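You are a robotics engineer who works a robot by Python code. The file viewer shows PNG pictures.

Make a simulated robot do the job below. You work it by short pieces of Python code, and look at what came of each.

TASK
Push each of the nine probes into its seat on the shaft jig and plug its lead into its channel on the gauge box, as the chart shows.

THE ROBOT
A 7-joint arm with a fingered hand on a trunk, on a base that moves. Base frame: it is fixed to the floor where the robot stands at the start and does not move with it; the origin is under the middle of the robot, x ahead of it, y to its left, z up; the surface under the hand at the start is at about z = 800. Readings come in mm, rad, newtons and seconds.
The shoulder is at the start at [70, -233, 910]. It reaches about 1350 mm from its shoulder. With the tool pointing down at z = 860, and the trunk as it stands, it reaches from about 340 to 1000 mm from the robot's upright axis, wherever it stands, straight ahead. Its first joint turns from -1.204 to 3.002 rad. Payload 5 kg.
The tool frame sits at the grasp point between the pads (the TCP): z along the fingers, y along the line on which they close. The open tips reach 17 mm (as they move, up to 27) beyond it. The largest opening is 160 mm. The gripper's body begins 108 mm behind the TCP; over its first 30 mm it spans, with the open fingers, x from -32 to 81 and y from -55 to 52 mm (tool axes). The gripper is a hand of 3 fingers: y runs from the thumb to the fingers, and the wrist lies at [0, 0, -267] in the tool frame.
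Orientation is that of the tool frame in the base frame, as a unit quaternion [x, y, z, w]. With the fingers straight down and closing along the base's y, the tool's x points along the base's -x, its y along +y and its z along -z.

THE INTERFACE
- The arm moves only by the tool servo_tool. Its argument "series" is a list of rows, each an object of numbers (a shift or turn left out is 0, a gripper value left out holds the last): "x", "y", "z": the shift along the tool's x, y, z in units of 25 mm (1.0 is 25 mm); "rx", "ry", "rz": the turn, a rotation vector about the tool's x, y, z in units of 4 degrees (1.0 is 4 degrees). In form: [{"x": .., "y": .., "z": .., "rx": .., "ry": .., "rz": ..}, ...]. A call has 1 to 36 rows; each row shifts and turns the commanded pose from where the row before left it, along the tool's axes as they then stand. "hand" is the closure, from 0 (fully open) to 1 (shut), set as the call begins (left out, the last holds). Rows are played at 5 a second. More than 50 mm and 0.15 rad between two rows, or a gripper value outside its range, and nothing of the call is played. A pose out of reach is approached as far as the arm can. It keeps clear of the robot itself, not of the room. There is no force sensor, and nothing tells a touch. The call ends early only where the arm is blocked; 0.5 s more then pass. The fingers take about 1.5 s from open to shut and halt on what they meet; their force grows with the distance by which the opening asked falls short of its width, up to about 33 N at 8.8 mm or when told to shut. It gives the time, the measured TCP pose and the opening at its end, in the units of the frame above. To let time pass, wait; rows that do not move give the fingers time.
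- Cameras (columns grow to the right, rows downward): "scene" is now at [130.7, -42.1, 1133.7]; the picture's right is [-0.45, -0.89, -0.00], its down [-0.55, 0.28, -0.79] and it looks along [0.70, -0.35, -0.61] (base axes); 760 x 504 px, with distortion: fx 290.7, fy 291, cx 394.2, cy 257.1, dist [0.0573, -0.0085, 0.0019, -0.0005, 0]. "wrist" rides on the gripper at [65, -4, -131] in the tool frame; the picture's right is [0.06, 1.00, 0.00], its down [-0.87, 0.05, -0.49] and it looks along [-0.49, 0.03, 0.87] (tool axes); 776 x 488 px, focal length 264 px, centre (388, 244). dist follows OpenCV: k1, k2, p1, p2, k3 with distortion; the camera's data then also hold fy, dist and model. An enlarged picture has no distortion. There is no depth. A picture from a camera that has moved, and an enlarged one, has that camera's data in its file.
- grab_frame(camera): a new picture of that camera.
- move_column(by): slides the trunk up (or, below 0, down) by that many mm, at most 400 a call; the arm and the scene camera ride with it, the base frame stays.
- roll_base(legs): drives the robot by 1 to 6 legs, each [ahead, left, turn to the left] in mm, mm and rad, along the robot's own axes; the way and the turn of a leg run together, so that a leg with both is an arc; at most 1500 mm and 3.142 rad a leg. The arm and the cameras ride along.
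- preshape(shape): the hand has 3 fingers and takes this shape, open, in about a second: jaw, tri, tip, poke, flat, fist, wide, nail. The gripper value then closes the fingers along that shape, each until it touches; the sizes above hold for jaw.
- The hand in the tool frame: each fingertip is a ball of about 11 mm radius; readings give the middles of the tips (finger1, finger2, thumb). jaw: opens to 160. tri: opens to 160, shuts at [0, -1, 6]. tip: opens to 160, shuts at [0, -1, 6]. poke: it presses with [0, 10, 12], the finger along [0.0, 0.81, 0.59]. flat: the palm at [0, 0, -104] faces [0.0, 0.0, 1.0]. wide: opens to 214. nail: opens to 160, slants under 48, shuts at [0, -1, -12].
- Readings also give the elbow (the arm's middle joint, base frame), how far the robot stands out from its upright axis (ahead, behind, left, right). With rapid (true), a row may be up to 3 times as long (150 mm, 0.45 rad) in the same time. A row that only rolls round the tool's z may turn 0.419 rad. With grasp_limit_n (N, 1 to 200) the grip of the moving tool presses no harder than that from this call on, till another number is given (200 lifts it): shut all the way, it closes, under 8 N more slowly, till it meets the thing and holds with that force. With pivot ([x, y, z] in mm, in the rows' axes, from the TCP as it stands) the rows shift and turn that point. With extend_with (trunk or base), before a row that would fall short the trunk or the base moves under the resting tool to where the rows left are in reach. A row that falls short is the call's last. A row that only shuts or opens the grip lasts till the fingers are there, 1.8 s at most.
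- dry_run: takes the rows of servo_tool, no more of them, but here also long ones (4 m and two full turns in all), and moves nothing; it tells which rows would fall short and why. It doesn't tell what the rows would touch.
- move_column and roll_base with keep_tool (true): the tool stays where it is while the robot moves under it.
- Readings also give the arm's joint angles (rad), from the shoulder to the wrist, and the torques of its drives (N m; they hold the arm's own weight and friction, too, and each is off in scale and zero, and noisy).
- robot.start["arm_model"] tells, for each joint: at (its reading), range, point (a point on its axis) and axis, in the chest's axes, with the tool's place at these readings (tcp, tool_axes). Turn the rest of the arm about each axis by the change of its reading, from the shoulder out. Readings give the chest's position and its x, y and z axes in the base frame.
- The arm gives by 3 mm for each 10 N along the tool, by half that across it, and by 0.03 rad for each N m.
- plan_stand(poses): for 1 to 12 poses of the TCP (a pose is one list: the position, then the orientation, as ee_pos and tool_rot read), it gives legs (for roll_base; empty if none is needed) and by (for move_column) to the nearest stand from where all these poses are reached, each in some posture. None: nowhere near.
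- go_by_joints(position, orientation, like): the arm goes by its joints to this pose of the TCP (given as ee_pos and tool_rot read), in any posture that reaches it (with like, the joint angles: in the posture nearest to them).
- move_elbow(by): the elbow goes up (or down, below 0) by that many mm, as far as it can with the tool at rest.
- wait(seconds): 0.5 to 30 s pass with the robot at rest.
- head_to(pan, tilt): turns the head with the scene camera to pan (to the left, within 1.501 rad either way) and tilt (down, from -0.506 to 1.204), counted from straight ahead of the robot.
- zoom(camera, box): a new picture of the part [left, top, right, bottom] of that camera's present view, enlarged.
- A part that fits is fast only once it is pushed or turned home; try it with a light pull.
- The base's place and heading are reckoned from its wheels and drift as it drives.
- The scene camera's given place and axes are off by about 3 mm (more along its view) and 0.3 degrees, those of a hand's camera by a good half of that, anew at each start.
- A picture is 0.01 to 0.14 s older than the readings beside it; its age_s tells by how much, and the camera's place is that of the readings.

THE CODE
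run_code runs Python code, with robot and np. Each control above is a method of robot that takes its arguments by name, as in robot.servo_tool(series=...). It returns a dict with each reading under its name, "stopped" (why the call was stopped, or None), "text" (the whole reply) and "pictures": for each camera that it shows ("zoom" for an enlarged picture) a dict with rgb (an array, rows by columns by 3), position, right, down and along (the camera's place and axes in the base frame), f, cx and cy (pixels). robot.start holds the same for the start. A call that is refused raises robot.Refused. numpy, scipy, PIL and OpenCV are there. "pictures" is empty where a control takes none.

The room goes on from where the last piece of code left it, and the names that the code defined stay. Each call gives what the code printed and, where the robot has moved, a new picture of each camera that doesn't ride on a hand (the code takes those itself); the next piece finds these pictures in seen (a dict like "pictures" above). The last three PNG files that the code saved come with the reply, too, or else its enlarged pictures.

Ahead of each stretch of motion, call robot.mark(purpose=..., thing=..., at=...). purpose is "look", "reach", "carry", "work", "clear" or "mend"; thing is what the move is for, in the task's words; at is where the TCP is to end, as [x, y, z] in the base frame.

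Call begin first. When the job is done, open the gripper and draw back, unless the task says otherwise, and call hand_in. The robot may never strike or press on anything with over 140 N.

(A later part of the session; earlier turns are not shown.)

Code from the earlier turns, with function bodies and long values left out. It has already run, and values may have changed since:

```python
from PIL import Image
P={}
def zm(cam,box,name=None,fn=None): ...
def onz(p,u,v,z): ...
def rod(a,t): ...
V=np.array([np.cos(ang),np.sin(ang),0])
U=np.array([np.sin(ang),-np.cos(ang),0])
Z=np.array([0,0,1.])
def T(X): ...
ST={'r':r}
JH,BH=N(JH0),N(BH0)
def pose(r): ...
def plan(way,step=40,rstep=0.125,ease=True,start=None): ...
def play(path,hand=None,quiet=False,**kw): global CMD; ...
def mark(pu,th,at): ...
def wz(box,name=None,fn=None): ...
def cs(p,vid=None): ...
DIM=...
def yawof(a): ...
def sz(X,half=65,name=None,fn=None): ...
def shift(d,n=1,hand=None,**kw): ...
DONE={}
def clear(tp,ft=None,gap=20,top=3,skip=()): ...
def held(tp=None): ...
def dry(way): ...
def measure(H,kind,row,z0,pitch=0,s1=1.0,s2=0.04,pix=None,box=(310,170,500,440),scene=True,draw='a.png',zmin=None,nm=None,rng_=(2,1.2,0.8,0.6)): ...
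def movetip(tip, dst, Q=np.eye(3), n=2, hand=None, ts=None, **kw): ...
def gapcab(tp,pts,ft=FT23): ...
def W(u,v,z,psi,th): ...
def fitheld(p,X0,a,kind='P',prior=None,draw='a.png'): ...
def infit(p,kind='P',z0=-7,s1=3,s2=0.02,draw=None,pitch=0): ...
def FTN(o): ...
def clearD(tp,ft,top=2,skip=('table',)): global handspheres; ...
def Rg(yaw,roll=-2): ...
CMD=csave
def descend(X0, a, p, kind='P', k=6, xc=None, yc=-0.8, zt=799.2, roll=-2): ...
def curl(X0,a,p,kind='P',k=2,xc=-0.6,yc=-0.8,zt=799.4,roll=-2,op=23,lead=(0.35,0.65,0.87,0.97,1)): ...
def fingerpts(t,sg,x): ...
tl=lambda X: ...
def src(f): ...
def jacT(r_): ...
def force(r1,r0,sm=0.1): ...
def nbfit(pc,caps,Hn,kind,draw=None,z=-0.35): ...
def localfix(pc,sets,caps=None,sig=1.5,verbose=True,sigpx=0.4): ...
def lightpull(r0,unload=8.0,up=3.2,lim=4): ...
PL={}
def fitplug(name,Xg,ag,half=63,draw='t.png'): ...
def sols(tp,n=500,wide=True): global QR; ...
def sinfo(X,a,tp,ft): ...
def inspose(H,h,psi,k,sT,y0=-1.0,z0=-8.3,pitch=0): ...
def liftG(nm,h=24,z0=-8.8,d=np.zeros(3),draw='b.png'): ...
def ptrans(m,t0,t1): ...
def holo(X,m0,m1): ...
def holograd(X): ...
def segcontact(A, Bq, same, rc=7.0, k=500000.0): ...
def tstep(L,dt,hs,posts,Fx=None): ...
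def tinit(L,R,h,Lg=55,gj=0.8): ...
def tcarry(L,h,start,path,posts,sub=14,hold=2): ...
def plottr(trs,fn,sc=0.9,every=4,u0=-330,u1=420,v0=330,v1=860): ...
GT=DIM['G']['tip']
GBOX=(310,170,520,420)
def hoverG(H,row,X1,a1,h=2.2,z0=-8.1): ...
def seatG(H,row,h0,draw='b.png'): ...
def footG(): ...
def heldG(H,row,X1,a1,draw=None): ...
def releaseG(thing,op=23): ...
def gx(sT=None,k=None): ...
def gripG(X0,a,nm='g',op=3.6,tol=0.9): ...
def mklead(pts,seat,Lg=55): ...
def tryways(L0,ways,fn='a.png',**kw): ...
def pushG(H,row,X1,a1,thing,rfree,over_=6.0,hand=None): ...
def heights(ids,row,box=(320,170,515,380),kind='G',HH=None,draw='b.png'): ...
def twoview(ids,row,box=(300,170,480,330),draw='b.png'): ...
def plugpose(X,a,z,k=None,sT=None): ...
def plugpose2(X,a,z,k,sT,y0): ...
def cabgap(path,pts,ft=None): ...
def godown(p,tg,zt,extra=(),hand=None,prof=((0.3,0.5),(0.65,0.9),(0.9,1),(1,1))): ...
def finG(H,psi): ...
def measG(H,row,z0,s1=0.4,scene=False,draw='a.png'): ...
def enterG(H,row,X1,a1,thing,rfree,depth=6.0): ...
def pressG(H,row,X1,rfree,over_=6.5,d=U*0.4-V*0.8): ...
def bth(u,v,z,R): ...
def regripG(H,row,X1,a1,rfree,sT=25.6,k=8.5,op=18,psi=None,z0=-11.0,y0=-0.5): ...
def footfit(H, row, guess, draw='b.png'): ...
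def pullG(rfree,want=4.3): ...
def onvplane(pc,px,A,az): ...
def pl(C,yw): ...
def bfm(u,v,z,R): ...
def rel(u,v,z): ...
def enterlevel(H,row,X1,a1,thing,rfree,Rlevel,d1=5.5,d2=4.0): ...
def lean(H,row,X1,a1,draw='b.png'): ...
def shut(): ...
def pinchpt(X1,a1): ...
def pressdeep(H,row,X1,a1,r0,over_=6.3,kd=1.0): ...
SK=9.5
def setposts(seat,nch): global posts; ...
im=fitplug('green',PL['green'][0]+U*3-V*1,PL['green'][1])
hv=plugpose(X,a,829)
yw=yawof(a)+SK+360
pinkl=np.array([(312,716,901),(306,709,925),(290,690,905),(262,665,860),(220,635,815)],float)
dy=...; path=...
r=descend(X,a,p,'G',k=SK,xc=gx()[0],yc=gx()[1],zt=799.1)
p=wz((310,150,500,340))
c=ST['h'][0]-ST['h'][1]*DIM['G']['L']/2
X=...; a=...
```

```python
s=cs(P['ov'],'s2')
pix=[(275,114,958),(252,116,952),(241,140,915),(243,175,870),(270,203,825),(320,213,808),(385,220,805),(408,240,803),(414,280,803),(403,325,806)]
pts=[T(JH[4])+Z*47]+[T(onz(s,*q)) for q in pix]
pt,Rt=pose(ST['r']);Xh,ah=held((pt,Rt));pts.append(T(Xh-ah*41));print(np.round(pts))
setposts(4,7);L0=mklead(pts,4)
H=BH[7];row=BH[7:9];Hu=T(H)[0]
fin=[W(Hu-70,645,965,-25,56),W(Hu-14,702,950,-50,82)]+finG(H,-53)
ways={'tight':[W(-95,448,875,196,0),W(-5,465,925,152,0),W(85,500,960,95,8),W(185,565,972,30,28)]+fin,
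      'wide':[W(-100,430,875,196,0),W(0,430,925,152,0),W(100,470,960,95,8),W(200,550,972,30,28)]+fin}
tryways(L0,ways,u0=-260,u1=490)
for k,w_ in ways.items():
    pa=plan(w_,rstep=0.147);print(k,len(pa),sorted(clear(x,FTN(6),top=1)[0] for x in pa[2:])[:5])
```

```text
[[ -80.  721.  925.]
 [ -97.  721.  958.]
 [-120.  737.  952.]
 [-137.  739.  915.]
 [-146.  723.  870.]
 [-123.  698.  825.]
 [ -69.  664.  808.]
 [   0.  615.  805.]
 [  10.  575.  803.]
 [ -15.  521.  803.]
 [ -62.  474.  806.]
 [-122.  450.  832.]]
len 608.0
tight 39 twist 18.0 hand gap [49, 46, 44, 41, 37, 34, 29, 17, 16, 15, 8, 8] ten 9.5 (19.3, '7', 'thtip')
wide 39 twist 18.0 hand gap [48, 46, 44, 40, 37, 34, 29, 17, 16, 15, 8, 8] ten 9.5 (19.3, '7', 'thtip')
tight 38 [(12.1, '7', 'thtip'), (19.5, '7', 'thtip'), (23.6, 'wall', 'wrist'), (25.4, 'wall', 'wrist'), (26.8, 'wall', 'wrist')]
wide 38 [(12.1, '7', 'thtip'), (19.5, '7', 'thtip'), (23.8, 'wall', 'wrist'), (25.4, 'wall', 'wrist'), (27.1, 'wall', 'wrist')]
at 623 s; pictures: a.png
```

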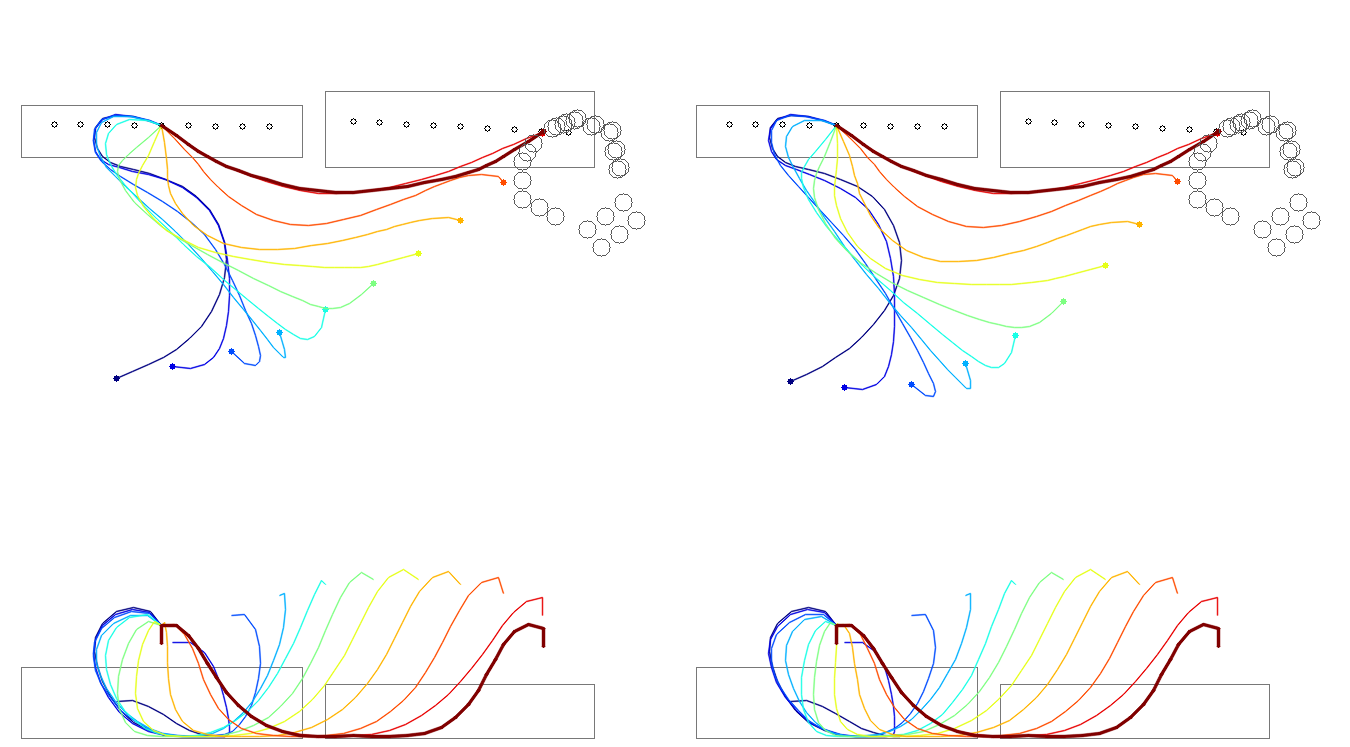

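```python
way=ways['tight']
path=plan(way[:5],rstep=0.146)
print(len(path),dry(path[:36])[:60]);cl=[clear(x,FTN(6),top=1)[0] for x in path[2:]];print(sorted(cl)[:3])
assert len(path)<=36 and min(c[0] for c in cl)>15
mark('carry','plug of the green lead',way[-1][0])
r=play(path);print(r['fingertips'])
p=zm('scene',[340,185,500,300],'ov','b.png')
p=wz(GBOX,'w');Image.fromarray(p['rgb']).save('a.png');X,a=infit(p,'G',s1=0.7,z0=-8.3,s2=0.1)
```

```text
32 every row is in reach
fingertips at the last pose, as now be
[(52.8, 'wall', 'wrist'), (56.4, 'wall', 'wrist'), (66.0, 'wall', 'wrist')]
t 629.8 T [270.  648.3 964.6] err [-1.6  3.3 -0.4] erot [0.04 0.28 0.16] open 6.2 q [0.96, 1.39, -1.48, 1.25, -0.61, 0.96, 2.1] trunk 57.0
[[15.1, 12.9, -11.0], [-14.9, 14.1, -10.9], [-0.1, -15.9, -14.0]]
centre in tool [-11.55  -0.64  -8.12] [-0.99 -0.12  0.01] (51, 0.9) {'ring0': -0.05, 'ring2': 0.06, 'sec0': -0.14, 'sec1': 0.06} px [327.5 165.4]
at 630 s; pictures: scene, b.png, a.png
```

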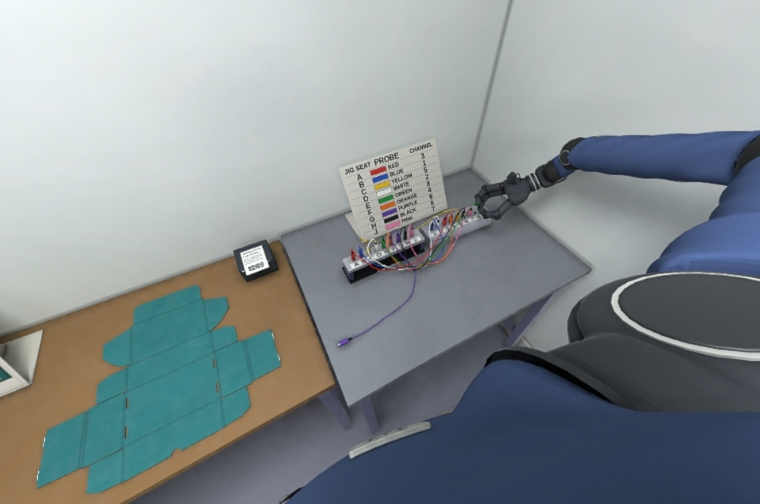

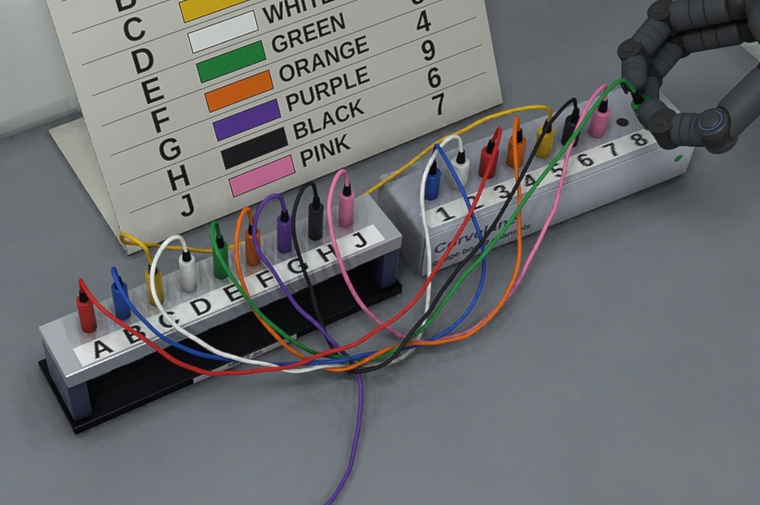

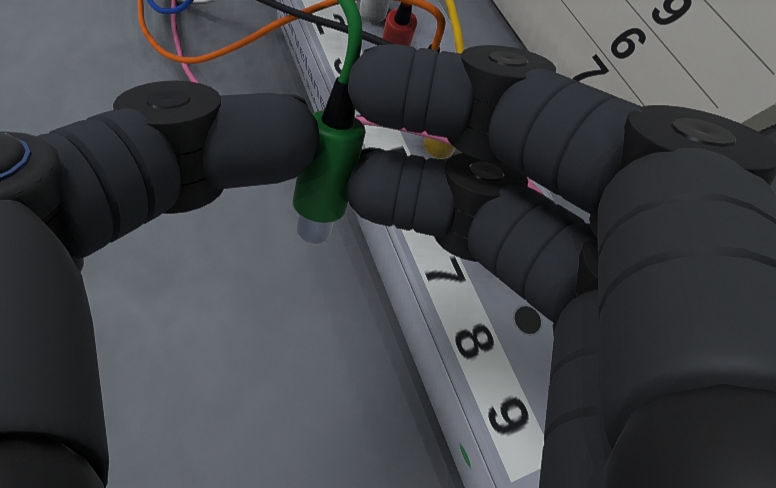

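```python
path=plan([W(Hu-14,700,952,-50,82)]+finG(H,-53),step=28,rstep=0.125);print(len(path),dry(path)[:40],[clearD(x,FTN(6),top=1)[0] for x in path],cabgap(path,pinkl,FTN(6)))
assert min(clearD(x,FTN(6),top=1)[0][0] for x in path)>8
r=play(path);rfree=r;row=BH[7:9]
X1,a1=measure(H,'G',row,-8.2,pitch=0,s1=0.6,s2=0.08,box=GBOX)
print(sinfo(X1,a1,ST['tp'],ST['r']['fingertips']))
p=zm('scene',[340,185,500,300],'ov','b.png')
```

```text
10 every row is in reach
fingertips at the  [(47.5, 'wall', 'wrist'), (37.9, 'wall', 'wrist'), (28.9, 'wall', 'wrist'), (23.9, 'wall', 'wrist'), (23.0, 'wall', 'wrist'), (25.8, 'wall', 'wrist'), (25.4, 'wall', 'wrist'), (26.0, 'wall', 'wrist'), (16.3, '7', 'thtip'), (12.5, '7', 'thtip')] [40.8, 39.3, 38.8, 35.2, 31.9, 31.4, 24.0, 15.8, 14.2, 13.7]
t 632.9 T [337.3 723.1 905.3] err [-1.   3.6 -0.9] erot [0.2  0.48 0.04] open 6.1 q [0.24, 1.03, -0.72, 0.84, 0.4, 1.14, 2.72] trunk 57.0
holes 2 cam shift [-1.    0.04  0.31] res px 0.04 rad [5.62 5.62]
no holes
(53, 0.83) tool [-25.55  -2.41  -8.12] [-0.99 -0.12 -0.01] tip-hole [-0.57  1.52  8.76] axis [ 0. -0. -1.] {'ring0': -0.09, 'ring2': 0.06, 'sec0': -0.19, 'sec1': 0.03}
(100, 0.73) tool [-26.17  -2.44  -7.49] [-0.99 -0.12 -0.02] tip-hole [-0.84  1.95  8.14] axis [ 0.01 -0.01 -1.  ] {'ring0': -0.13, 'ring2': -0.09, 'sec0': -0.15, 'sec1': 0.04}
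[(42.8, 11.0), (13.2, 15.5), (24.1, 17.9)]
at 636 s; pictures: scene, a.png, b.png
```

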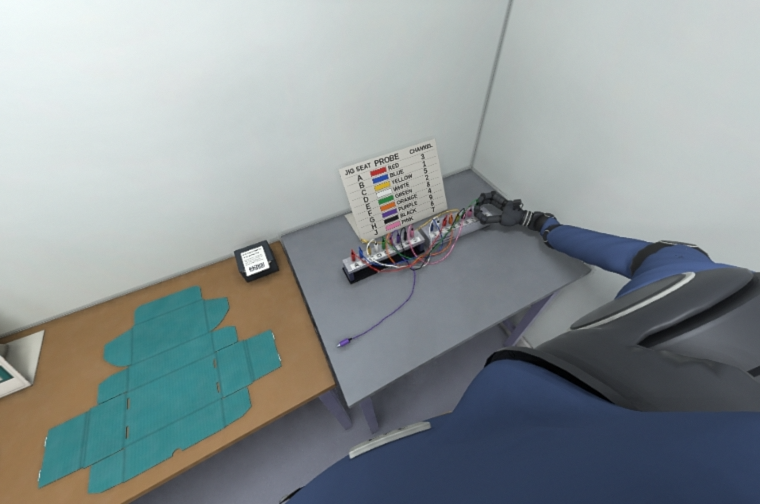

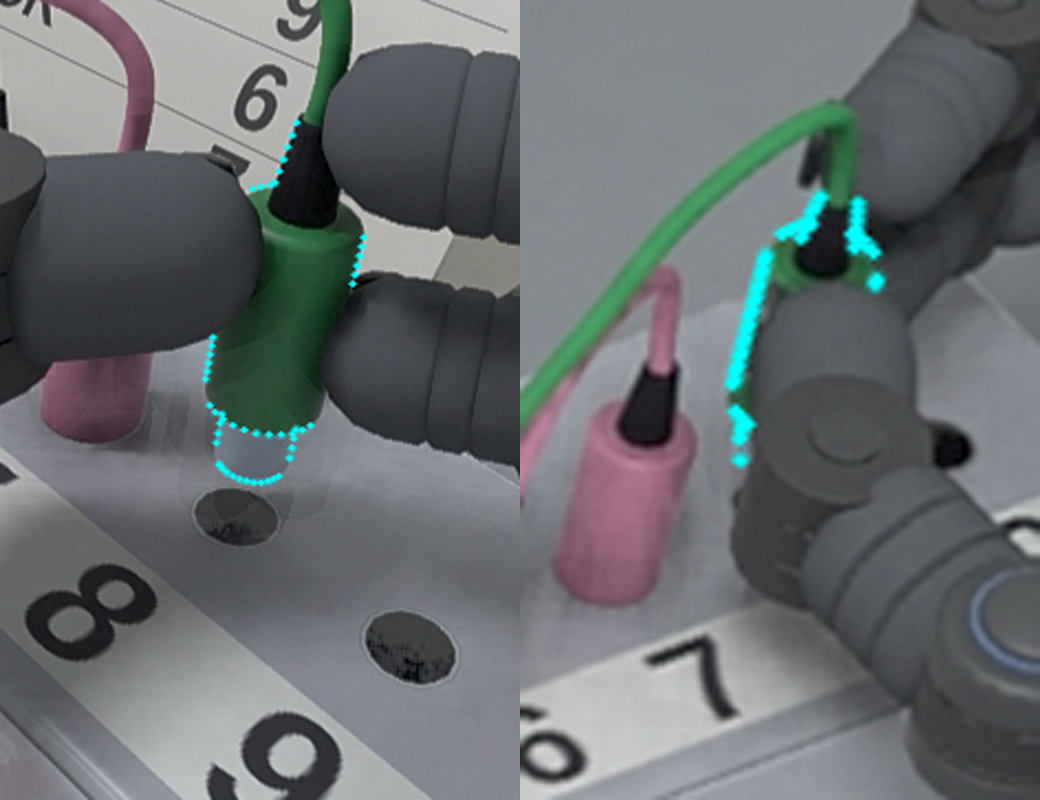

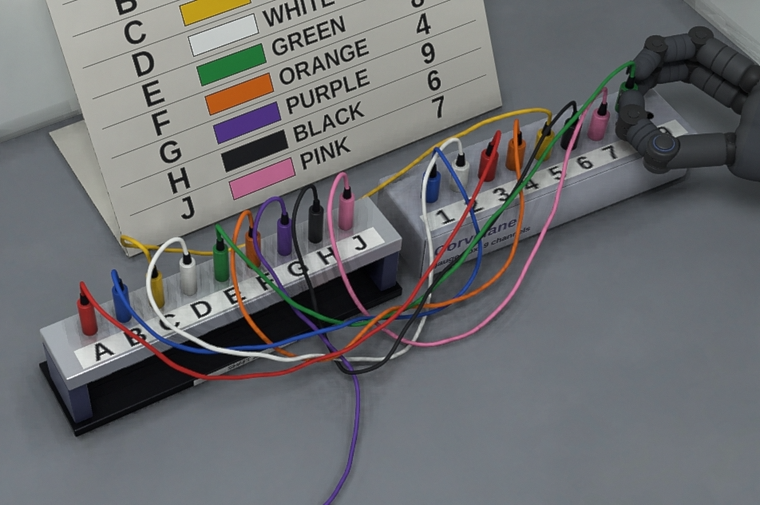

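```python
X1,a1=measG(H,row,-8.1,s1=0.5)
Rlevel=CMD[1].copy();tip=X1+a1*GT
r=movetip(tip,H+Z*1.8,np.eye(3),n=2);rfree=r
row=BH[8:9]
X1,a1=measure(H,'G',row,-8.1,pitch=-0.01,s1=0.4,s2=0.04,box=GBOX,scene=False)
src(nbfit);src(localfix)
```

```text
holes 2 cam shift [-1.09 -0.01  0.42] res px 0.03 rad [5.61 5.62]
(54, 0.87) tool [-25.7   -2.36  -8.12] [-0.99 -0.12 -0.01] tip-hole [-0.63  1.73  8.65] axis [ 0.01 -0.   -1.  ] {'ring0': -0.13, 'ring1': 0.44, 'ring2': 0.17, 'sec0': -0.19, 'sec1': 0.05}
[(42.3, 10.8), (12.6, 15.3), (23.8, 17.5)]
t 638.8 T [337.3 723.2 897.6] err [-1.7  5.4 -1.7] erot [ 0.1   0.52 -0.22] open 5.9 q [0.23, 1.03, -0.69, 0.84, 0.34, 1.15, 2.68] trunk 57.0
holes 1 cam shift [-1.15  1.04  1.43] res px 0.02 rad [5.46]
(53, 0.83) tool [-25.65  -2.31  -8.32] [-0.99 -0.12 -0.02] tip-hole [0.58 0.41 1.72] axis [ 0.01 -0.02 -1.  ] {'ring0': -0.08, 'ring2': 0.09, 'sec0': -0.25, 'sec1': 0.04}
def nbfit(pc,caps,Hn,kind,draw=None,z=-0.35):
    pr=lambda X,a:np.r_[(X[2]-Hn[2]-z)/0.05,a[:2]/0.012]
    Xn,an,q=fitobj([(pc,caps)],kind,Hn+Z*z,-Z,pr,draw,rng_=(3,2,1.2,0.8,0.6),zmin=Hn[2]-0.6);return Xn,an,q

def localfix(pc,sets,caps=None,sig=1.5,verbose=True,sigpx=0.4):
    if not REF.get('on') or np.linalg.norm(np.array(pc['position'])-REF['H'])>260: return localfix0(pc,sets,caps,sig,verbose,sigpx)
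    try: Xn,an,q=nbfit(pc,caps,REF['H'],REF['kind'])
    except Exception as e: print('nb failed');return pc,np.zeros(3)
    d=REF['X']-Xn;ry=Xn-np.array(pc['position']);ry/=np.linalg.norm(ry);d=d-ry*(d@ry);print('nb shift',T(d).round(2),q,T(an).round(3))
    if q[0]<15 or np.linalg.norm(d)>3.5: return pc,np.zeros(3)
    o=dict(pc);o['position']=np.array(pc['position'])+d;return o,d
at 639 s; pictures: scene, a.png
```

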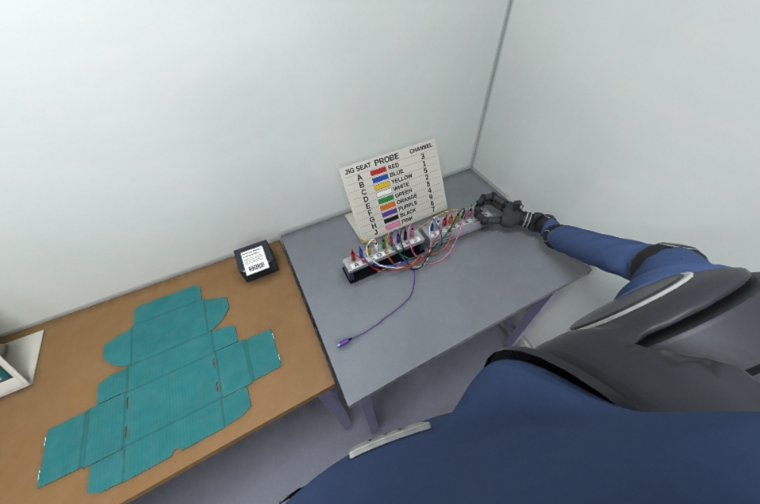

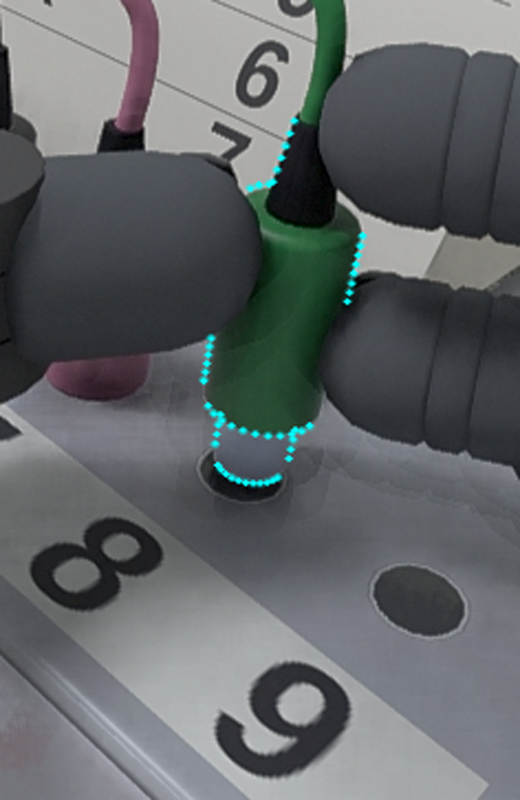

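```python
X1,a1=enterlevel(H,row,X1,a1,'plug of the green lead',rfree,Rlevel)
pinchpt(X1,a1)
```

```text
t 640.1 T [337.7 721.6 890.1] err [-1.   4.8  2. ] erot [ 0.24  0.41 -0.04] open 6.0 q [0.24, 1.01, -0.7, 0.81, 0.34, 1.17, 2.66] trunk 57.0
[-0.   0.8 -9.5] [[15.0, 11.8, -12.3], [-14.9, 14.1, -10.9], [-0.1, -15.9, -14.0]]
holes 1 cam shift [-1.82  0.14  0.81] res px 0.02 rad [5.53]
[(24.7, 2.4), (30.9, 4.5), (30.9, 4.5), (30.9, 4.5), (19.7, 9.7)]
gap [-0.19 -0.02  4.49] axis [ 0.03  0.01 -1.  ] (38, 0.76) tool [-25.   -1.9  -8.2] [-1.   -0.09 -0.01] [(41.0, 10.9), (11.5, 15.2), (23.4, 17.4)] [(5.3, 'box', 'f2tip'), (5.9, '7', 'thtip')]
axis at the pinch [-4.   0.1 -7.9]
at 640 s; pictures: scene, a.png
```

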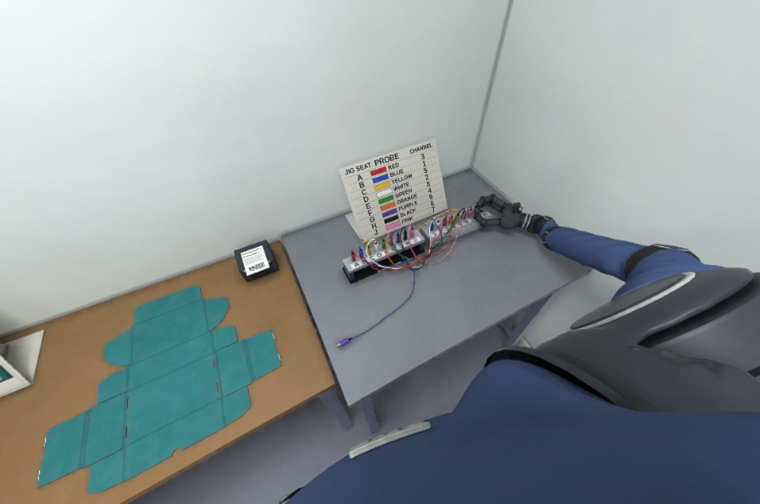

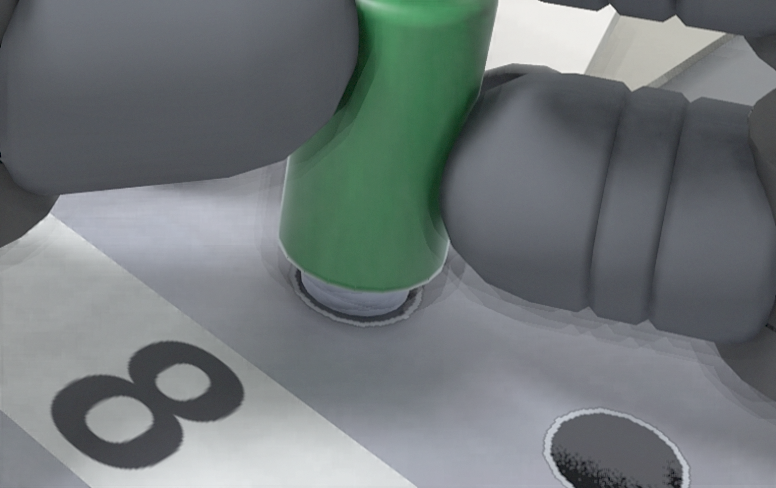

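```python
X1,a1,r0=regripG(H,row,X1,a1,rfree,sT=25.4,op=16.0,psi=-51,y0=0.3,z0=-13.2)
X1,a1=lean(H,row,X1,a1);m=pinchpt(X1,a1);print(r0['fingertips'])
if -13.5<m[2]<-10.3 and abs(m[1]-0.3)<1.8:
    r=shut();X1,a1=lean(H,row,X1,a1);pinchpt(X1,a1);print(force(r,r0)[0])
```

```text
regrip [-2.4  4.3  3.8] [ 0.9 -1.2  2.1] [(0.1, '7', 'thtip'), (6.6, 'box', 'f2tip')] [(0.9, 'box', 'f2tip'), (1.3, '7', 'thtip'), (23.9, 'wall', 'wrist')]
t 642.1 T [332.9 724.4 889.4] err [-3.4  3.2 -2.6] erot [ 0.3   0.5  -0.26] open 15.8 q [0.27, 1.0, -0.72, 0.78, 0.32, 1.21, 2.64] trunk 57.0
holes 1 cam shift [-1.81  0.84  1.54] res px 0.04 rad [5.41]
gap [-0.23  0.09  3.63] axis [ 0.04 -0.01 -1.  ] (72, 0.81) tool [-26.8  -2.5 -11.8] [-0.99 -0.12 -0.03] [(44.6, 16.1), (14.2, 20.5), (24.7, 20.9)] [(1.4, '7', 'thtip'), (7.2, 'box', 'f2tip')]
holes 1 cam shift [-1.81  0.84  1.54] res px 0.04 rad [5.42]
lean: gap [-0.32  0.17  3.23] axis [ 0.04 -0.01 -1.  ] pinch off [-1.05  0.43] (105, 0.72) tool [-27.2  -2.6 -11.7] [-0.99 -0.13 -0.04] [(45.0, 16.1), (14.6, 20.5), (25.1, 21.0)] [(1.4, '7', 'thtip'), (7.2, 'box', 'f2tip')]
axis at the pinch [ -4.    0.4 -10.9]
[[15.5, 19.0, -11.7], [-15.2, 19.6, -12.2], [0.4, -20.1, -13.1]]
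643.0 8.6 [[14.7, 10.7, -10.2], [-15.5, 15.6, -11.5], [0.4, -20.1, -13.1]]
holes 1 cam shift [-2.52 -0.74  0.12] res px 0.04 rad [5.62]
lean: gap [-0.65  0.08  3.77] axis [ 0.08  0.   -1.  ] pinch off [-2.25  0.01] (86, 0.78) tool [-28.   -3.3 -10.6] [-0.99 -0.08 -0.05] [(43.6, 10.7), (13.9, 17.9), (26.7, 19.4)] [(2.4, '7', 'thtip'), (7.8, 'box', 'f2tip')]
axis at the pinch [-4.  -1.4 -9.3]
[-1.1  0.5 -1.2]
at 643 s; pictures: scene, b.png
```

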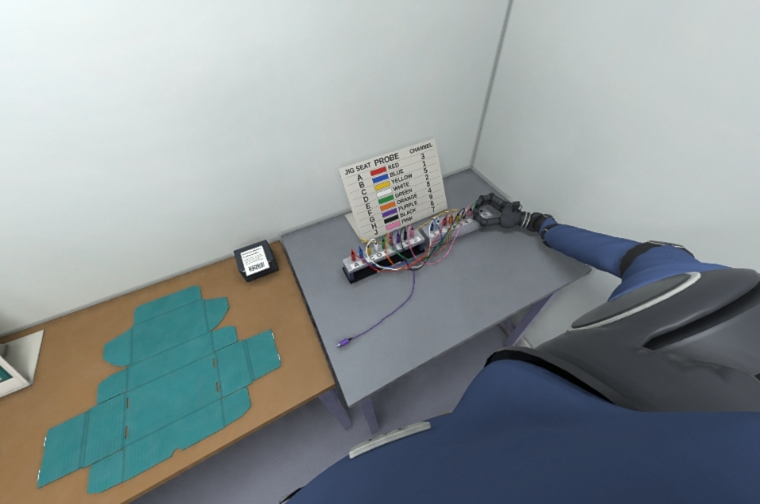

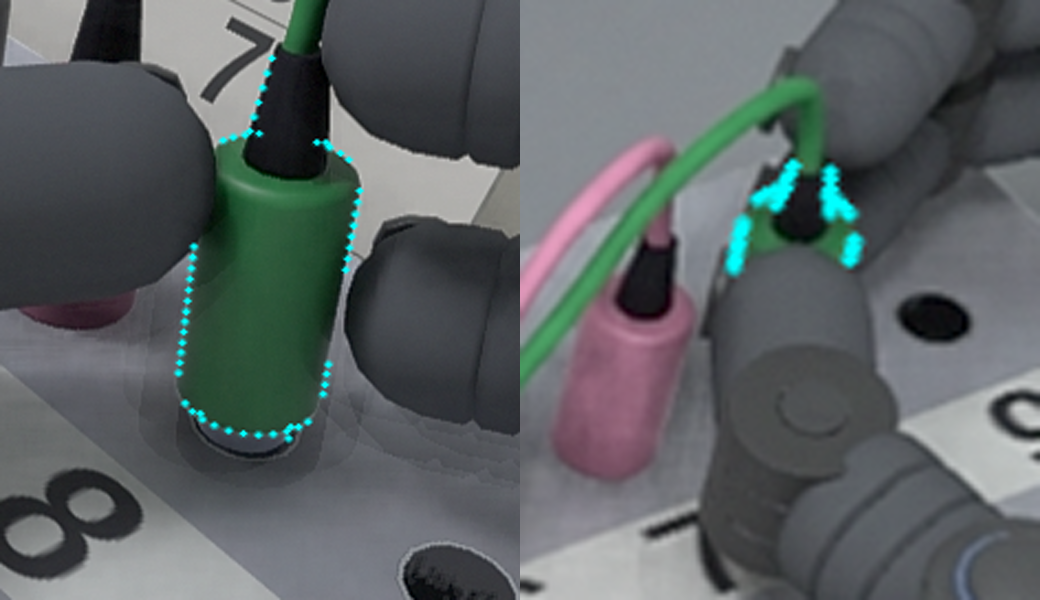

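```python
pt,Rt=ST['tp'];pin_=X1-a1*22
for dpsi in (0,2,3.5):
  for dy,dz in((-1.0,3.0),(-1.5,3.5),(-0.5,2.5)):
    Q=rod(Z,np.radians(dpsi));pn=pt+Rt@np.array([-1.5,dy,dz]);pn=pin_+Q@(pn-pin_);tg=(pn,Q@Rt)
    print(dpsi,dy,dz,clearD(tg,FTN(17),top=3))
print(FTN(17),FTN(16))
p=sz(H+Z*25,30,'t','a.png')
```

```text
0 -1.0 3.0 [(-0.9, '7', 'thtip'), (7.1, 'box', 'f2tip'), (25.0, '6', 'thtip')]
0 -1.5 3.5 [(-1.4, '7', 'thtip'), (7.1, 'box', 'f2tip'), (24.3, '6', 'thtip')]
0 -0.5 2.5 [(-0.4, '7', 'thtip'), (7.2, 'box', 'f2tip'), (25.6, '6', 'thtip')]
2 -1.0 3.0 [(-0.2, '7', 'thtip'), (7.1, 'box', 'f2tip'), (19.8, 'wall', 'wrist')]
2 -1.5 3.5 [(-0.7, '7', 'thtip'), (7.1, 'box', 'f2tip'), (20.5, 'wall', 'wrist')]
2 -0.5 2.5 [(0.3, '7', 'thtip'), (7.2, 'box', 'f2tip'), (19.0, 'wall', 'wrist')]
3.5 -1.0 3.0 [(0.3, '7', 'thtip'), (7.1, 'box', 'f2tip'), (14.8, 'wall', 'wrist')]
3.5 -1.5 3.5 [(-0.1, '7', 'thtip'), (7.1, 'box', 'f2tip'), (15.5, 'wall', 'wrist')]
3.5 -0.5 2.5 [(0.8, '7', 'thtip'), (7.2, 'box', 'f2tip'), (14.1, 'wall', 'wrist')]
[[15, 19.0, -12.3], [-15, 19.0, -12.3], [0, -20.3, -12.8]] [[15, 18.5, -12.3], [-15, 18.5, -12.3], [0, -19.8, -12.8]]
at 643 s; pictures: a.png
```

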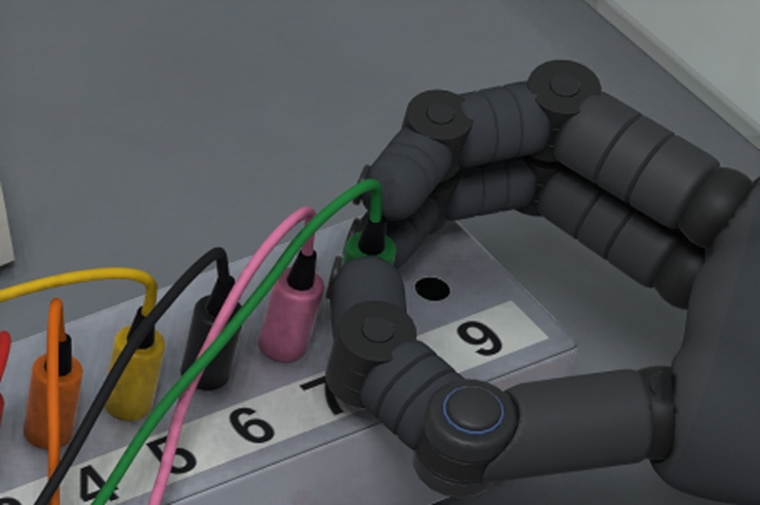

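```python
pt,Rt=ST['tp'];p0,R_=CMD;Q=rod(Z,np.radians(3));pn=pt+Rt@np.array([-1.5,-0.3,2.4]);pn=pin_+Q@(pn-pin_);d=pn-pt;print(T(d).round(1),clearD((pn,Q@Rt),FTN(17),top=3))
mark('mend','plug of the green lead',pn)
r0=play([(p0,R_),(p0+d*0.6,rod(Z,np.radians(1.8))@R_),(p0+d,Q@R_)],hand=1-17/160);print(r0['fingertips'])
X1,a1=lean(H,row,X1,a1);m=pinchpt(X1,a1)
```

```text
[-2.1  1.5 -1.5] [(0.7, '7', 'thtip'), (7.2, 'box', 'f2tip'), (15.5, 'wall', 'wrist')]
t 644.5 T [332.4 726.  888.5] err [-1.8  3.4 -1.9] erot [ 0.07  0.44 -0.23] open 17.4 q [0.33, 0.99, -0.77, 0.71, 0.29, 1.29, 2.62] trunk 57.0
[[15.3, 19.2, -11.8], [-14.9, 19.9, -10.7], [0.1, -21.4, -13.3]]
holes 1 cam shift [-0.4   0.49  0.67] res px 0.01 rad [5.46]
lean: gap [-0.37  0.14  3.33] axis [ 0.04 -0.02 -1.  ] pinch off [-1.09  0.52] (111, 0.59) tool [-24.1  -3.5 -14.5] [-0.99 -0.13 -0.04] [(42.1, 17.5), (12.3, 22.3), (21.7, 20.9)] [(-0.1, '7', 'thtip'), (4.7, 'box', 'f2tip')]
axis at the pinch [ -4.   -0.9 -13.7]
at 645 s; pictures: scene, b.png
```

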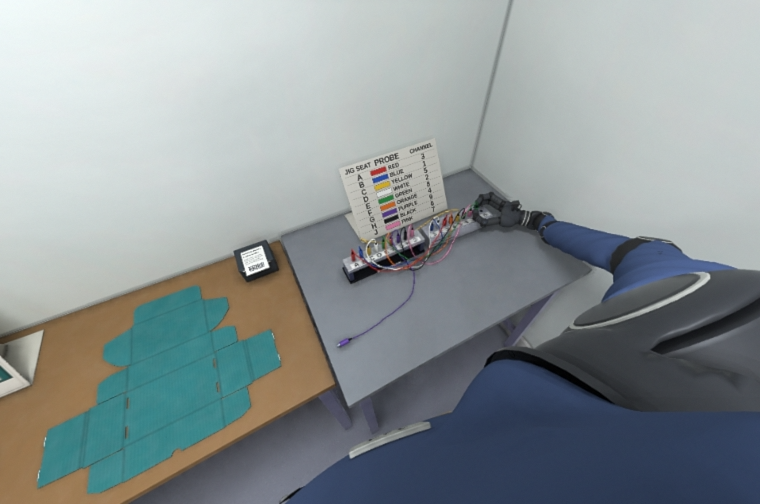

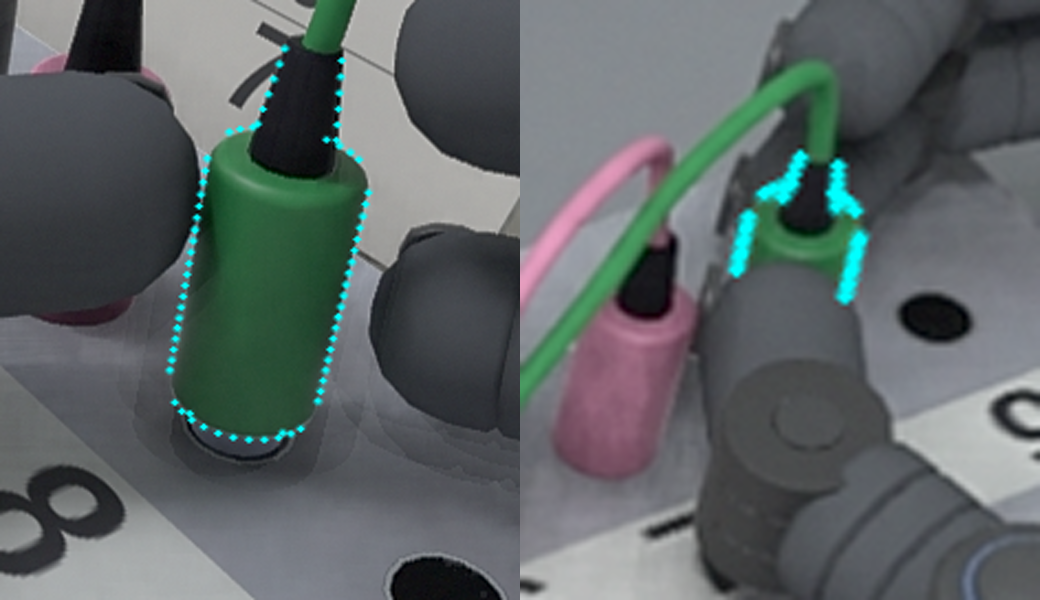

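```python
r=shut();X1,a1=lean(H,row,X1,a1);pinchpt(X1,a1);print(force(r,r0)[0])
```

```text
645.4 8.7 [[15.2, 13.4, -13.2], [-15.6, 14.1, -11.9], [0.3, -16.3, -14.1]]
holes 1 cam shift [-0.94  0.07  0.45] res px 0.01 rad [5.49]
lean: gap [-0.34  0.21  3.97] axis [ 0.04 -0.01 -1.  ] pinch off [-1.19  0.47] (80, 0.61) tool [-24.2  -2.8 -14.6] [-0.99 -0.12 -0.04] [(41.0, 11.4), (10.6, 16.0), (22.7, 16.3)] [(1.0, '7', 'thtip'), (3.8, 'box', 'f2tip')]
axis at the pinch [ -4.   -0.4 -13.8]
[ 1.5 -0.3 -1.1]
at 645 s; pictures: scene, b.png
```

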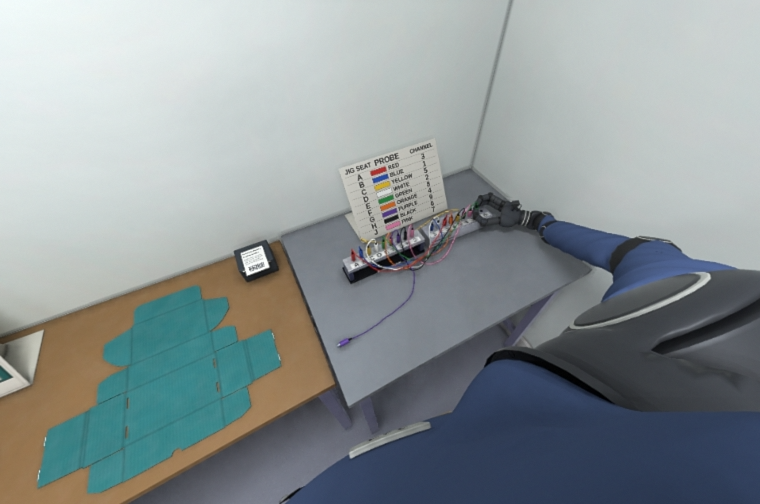

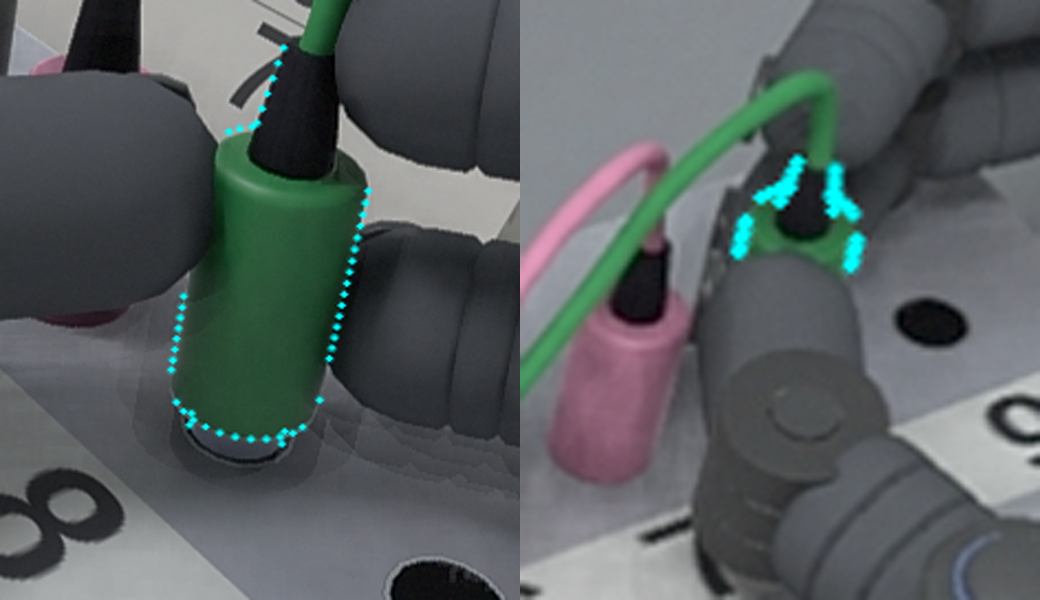

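```python
mark('work','plug of the green lead',CMD[0]-Z*5)
X1,a1=pressdeep(H,row,X1,a1,r0,over_=7.0,kd=0.8)
```

```text
t 646.7 T [333.2 725.7 883. ] err [-2.3  4.2  4.2] erot [ 0.11  0.37 -0.31] open 7.3 q [0.35, 0.97, -0.78, 0.68, 0.28, 1.31, 2.61] trunk 57.0
[ 0.9 -0.1  0. ] [  1.5   0.2 -16.8] [[15.2, 13.4, -13.2], [-15.6, 14.1, -11.9], [-0.1, -16.2, -13.7]]
holes 1 cam shift [-1.47  0.07  0.7 ] res px 0.02 rad [5.5]
[(34.9, -0.8), (34.9, -0.8), (37.9, -0.8), (28.8, 2.0)]
gap [-0.01  0.06 -0.75] axis [ 0.01  0.01 -1.  ] (44, 0.77) tool [-24.1  -2.8 -13.9] [-0.99 -0.13 -0.  ] [(41.1, 10.9), (10.7, 15.7), (22.1, 16.5)] [(-1.0, 'box', 'f2tip'), (1.6, '7', 'thtip')]
holes 1 cam shift [-1.47  0.06  0.7 ] res px 0.02 rad [5.5]
lean: gap [-0.04  0.06 -0.81] axis [ 0.01  0.01 -1.  ] pinch off [-0.24 -0.09] (76, 0.68) tool [-24.2  -2.8 -13.9] [-0.99 -0.13  0.  ] [(41.2, 10.9), (10.8, 15.7), (22.1, 16.5)] [(-1.0, 'box', 'f2tip'), (1.6, '7', 'thtip')]
at 647 s; pictures: scene, a.png, b.png
```

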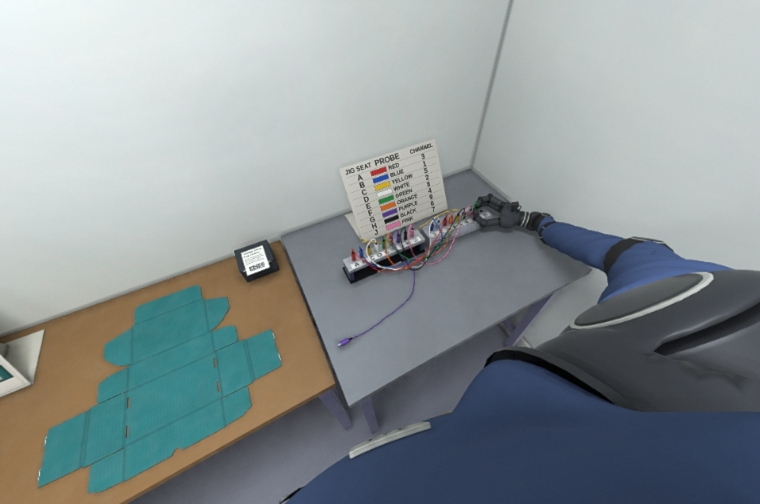

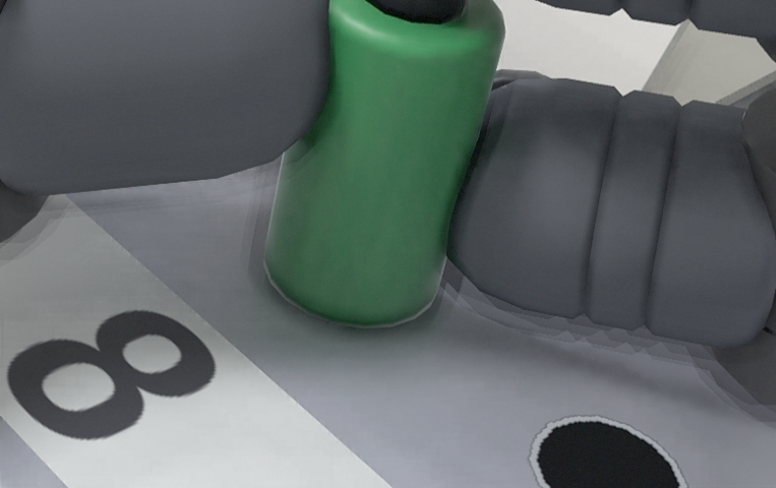

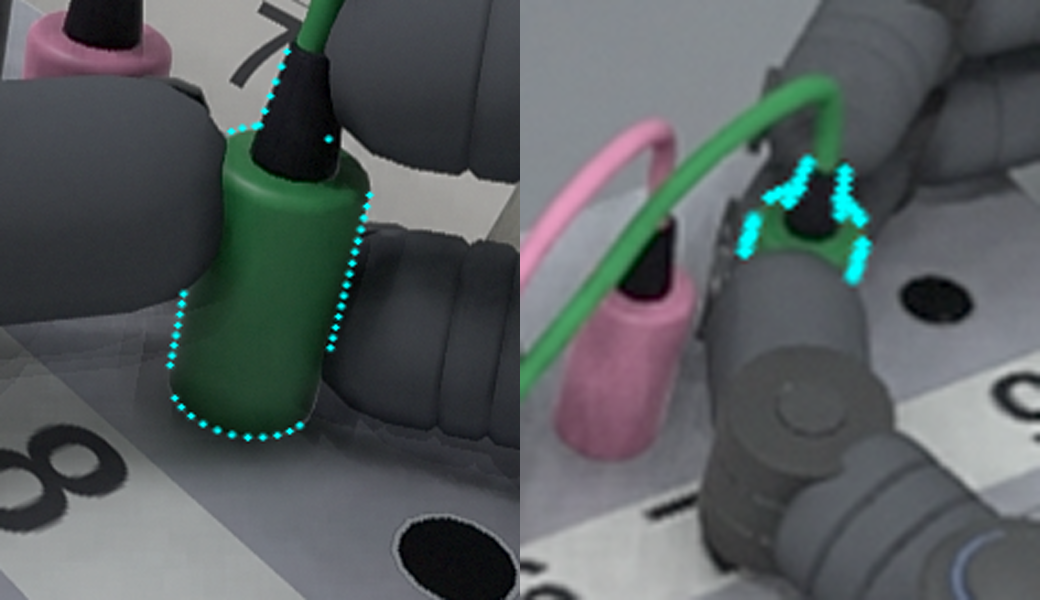

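```python
g0=X1[2]-H[2]
f=pullG(r0,want=6.3); X1,a1=footfit(H,row,(0,)); g1=X1[2]-H[2];print(g0,g1)
```

```text
t 647.5 T [332.5 725.4 884.5] err [-3.   3.8 -3.1] erot [-0.1   0.71 -0.23] open 7.3 q [0.33, 0.98, -0.77, 0.7, 0.28, 1.3, 2.61] trunk 57.0
pull [ 2.1 -1.   2.7]
holes 1 cam shift [-0.74  0.36  0.71] res px 0.02 rad [5.49]
[(33.1, -0.7)]
gap [-0.04  0.03 -0.73] axis [ 0.01  0.   -1.  ] (45, 0.67) tool [-24.5  -2.7 -14.2] [-0.99 -0.13 -0.  ] [(41.4, 10.9), (11.0, 15.7), (22.4, 16.5)] [(-0.8, 'box', 'f2tip'), (1.4, '7', 'thtip')]
-0.8094647206062291 -0.733683541513301
at 648 s; pictures: scene, a.png
```

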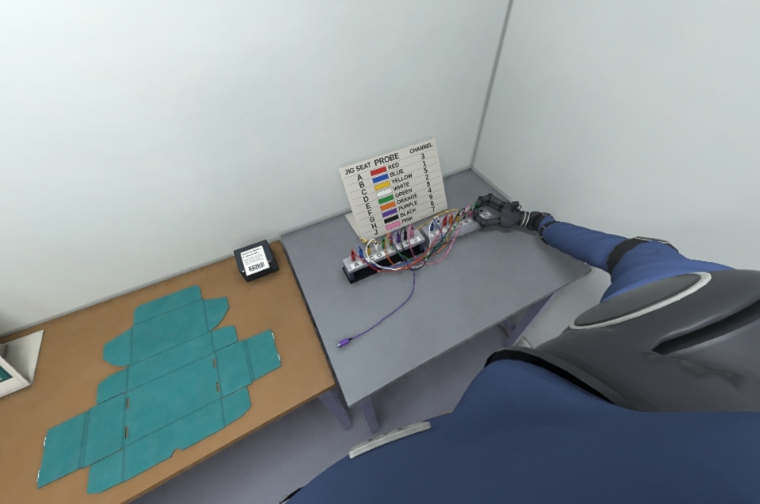

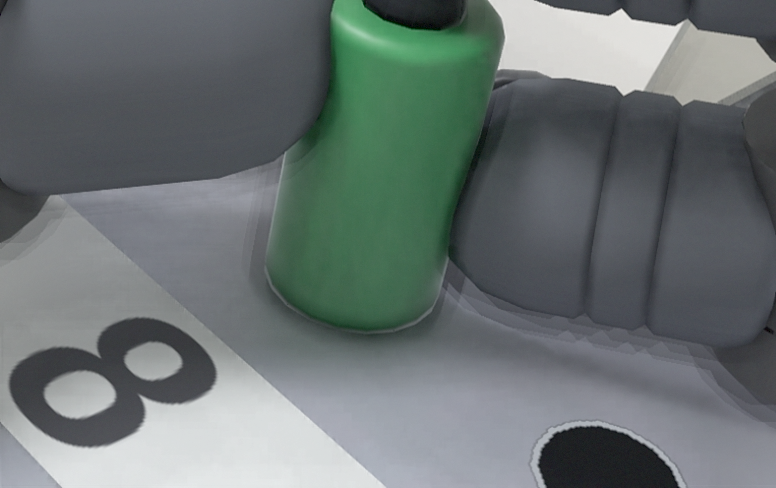

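```python
r=shift(Z*0.8);print(force(r,r0)[0])
X1,a1=footfit(H,row,(0,));g1=X1[2]-H[2];print(g0,g1)
def relpath(turn=9,dn=1.0):
    p0,R_=CMD;zt_=R_[:,2].copy();zt_[2]=0;zt_/=np.linalg.norm(zt_);Rr=lambda f:rod(Z,-np.radians(turn*f))@R_;zz=lambda f:rod(Z,-np.radians(turn*f*0.6))@zt_
    return [(p0-Z*dn,R_),(p0-Z*dn-zt_*1.0,R_),(p0-zz(.15)*7+Z*1,Rr(.15)),(p0-zz(.5)*20+Z*6,Rr(.5)),(p0-zz(1)*38+Z*20,Rr(1))]
w=relpath();off=ST['tp'][0]-CMD[0];off[2]=0
print([clearD((x[0]+off,x[1]),FTN(17),top=2,skip=('table','box')) for x in w])
if g1<0.1:
    mark('clear','plug of the green lead',w[-1][0]);r=play(w,hand=1-17/160,grasp_limit_n=200);print(r['fingertips'],r['opening'])
    DONE['8']=(H.copy(),'G')
    p=zm('scene',[320,195,510,370],'ov','a.png')
    p=zm('scene',[350,195,495,290],'ov2','b.png')
    p=zm('scene',[385,240,445,280],'kn','c.png')
```

```text
t 648.0 T [333.4 725.8 884.9] err [-2.1  4.3 -3.5] erot [ 0.04  0.71 -0.63] open 7.4 q [0.33, 0.98, -0.77, 0.71, 0.28, 1.3, 2.61] trunk 57.0
[ 2.  -0.6  7.9]
holes 1 cam shift [-2.82 -1.03  0.1 ] res px 0.04 rad [5.57]
[(39.0, -0.6)]
gap [-0.04  0.02 -0.6 ] axis [ 0.03  0.02 -1.  ] (43, 0.84) tool [-25.6  -2.2 -13.5] [-0.99 -0.11 -0.01] [(42.1, 9.5), (11.7, 15.2), (23.8, 16.7)] [(0.5, 'box', 'f2tip'), (2.0, '7', 'thtip')]
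-0.8094647206062291 -0.5990793097553251
[[(0.8, '7', 'thtip'), (14.4, 'wall', 'wrist')], [(1.8, '7', 'thtip'), (13.7, 'wall', 'wrist')], [(7.4, '7', 'thtip'), (14.5, 'wall', 'wrist')], [(17.8, 'wall', 'wrist'), (19.3, '7', 'thtip')], [(24.9, 'wall', 'wrist'), (38.4, '7', 'thtip')]]
t 649.5 T [357.1 693.4 907.5] err [-1.1  2.2 -0.9] erot [-0.14  0.2   0.03] open 17.6 q [0.09, 1.07, -0.58, 0.94, 0.36, 1.07, 2.66] trunk 57.0
[[15.0, 20.6, -12.2], [-15.3, 19.0, -11.9], [0.3, -20.0, -12.3]] 17.6
at 649 s; pictures: scene, a.png, b.png, c.png
```

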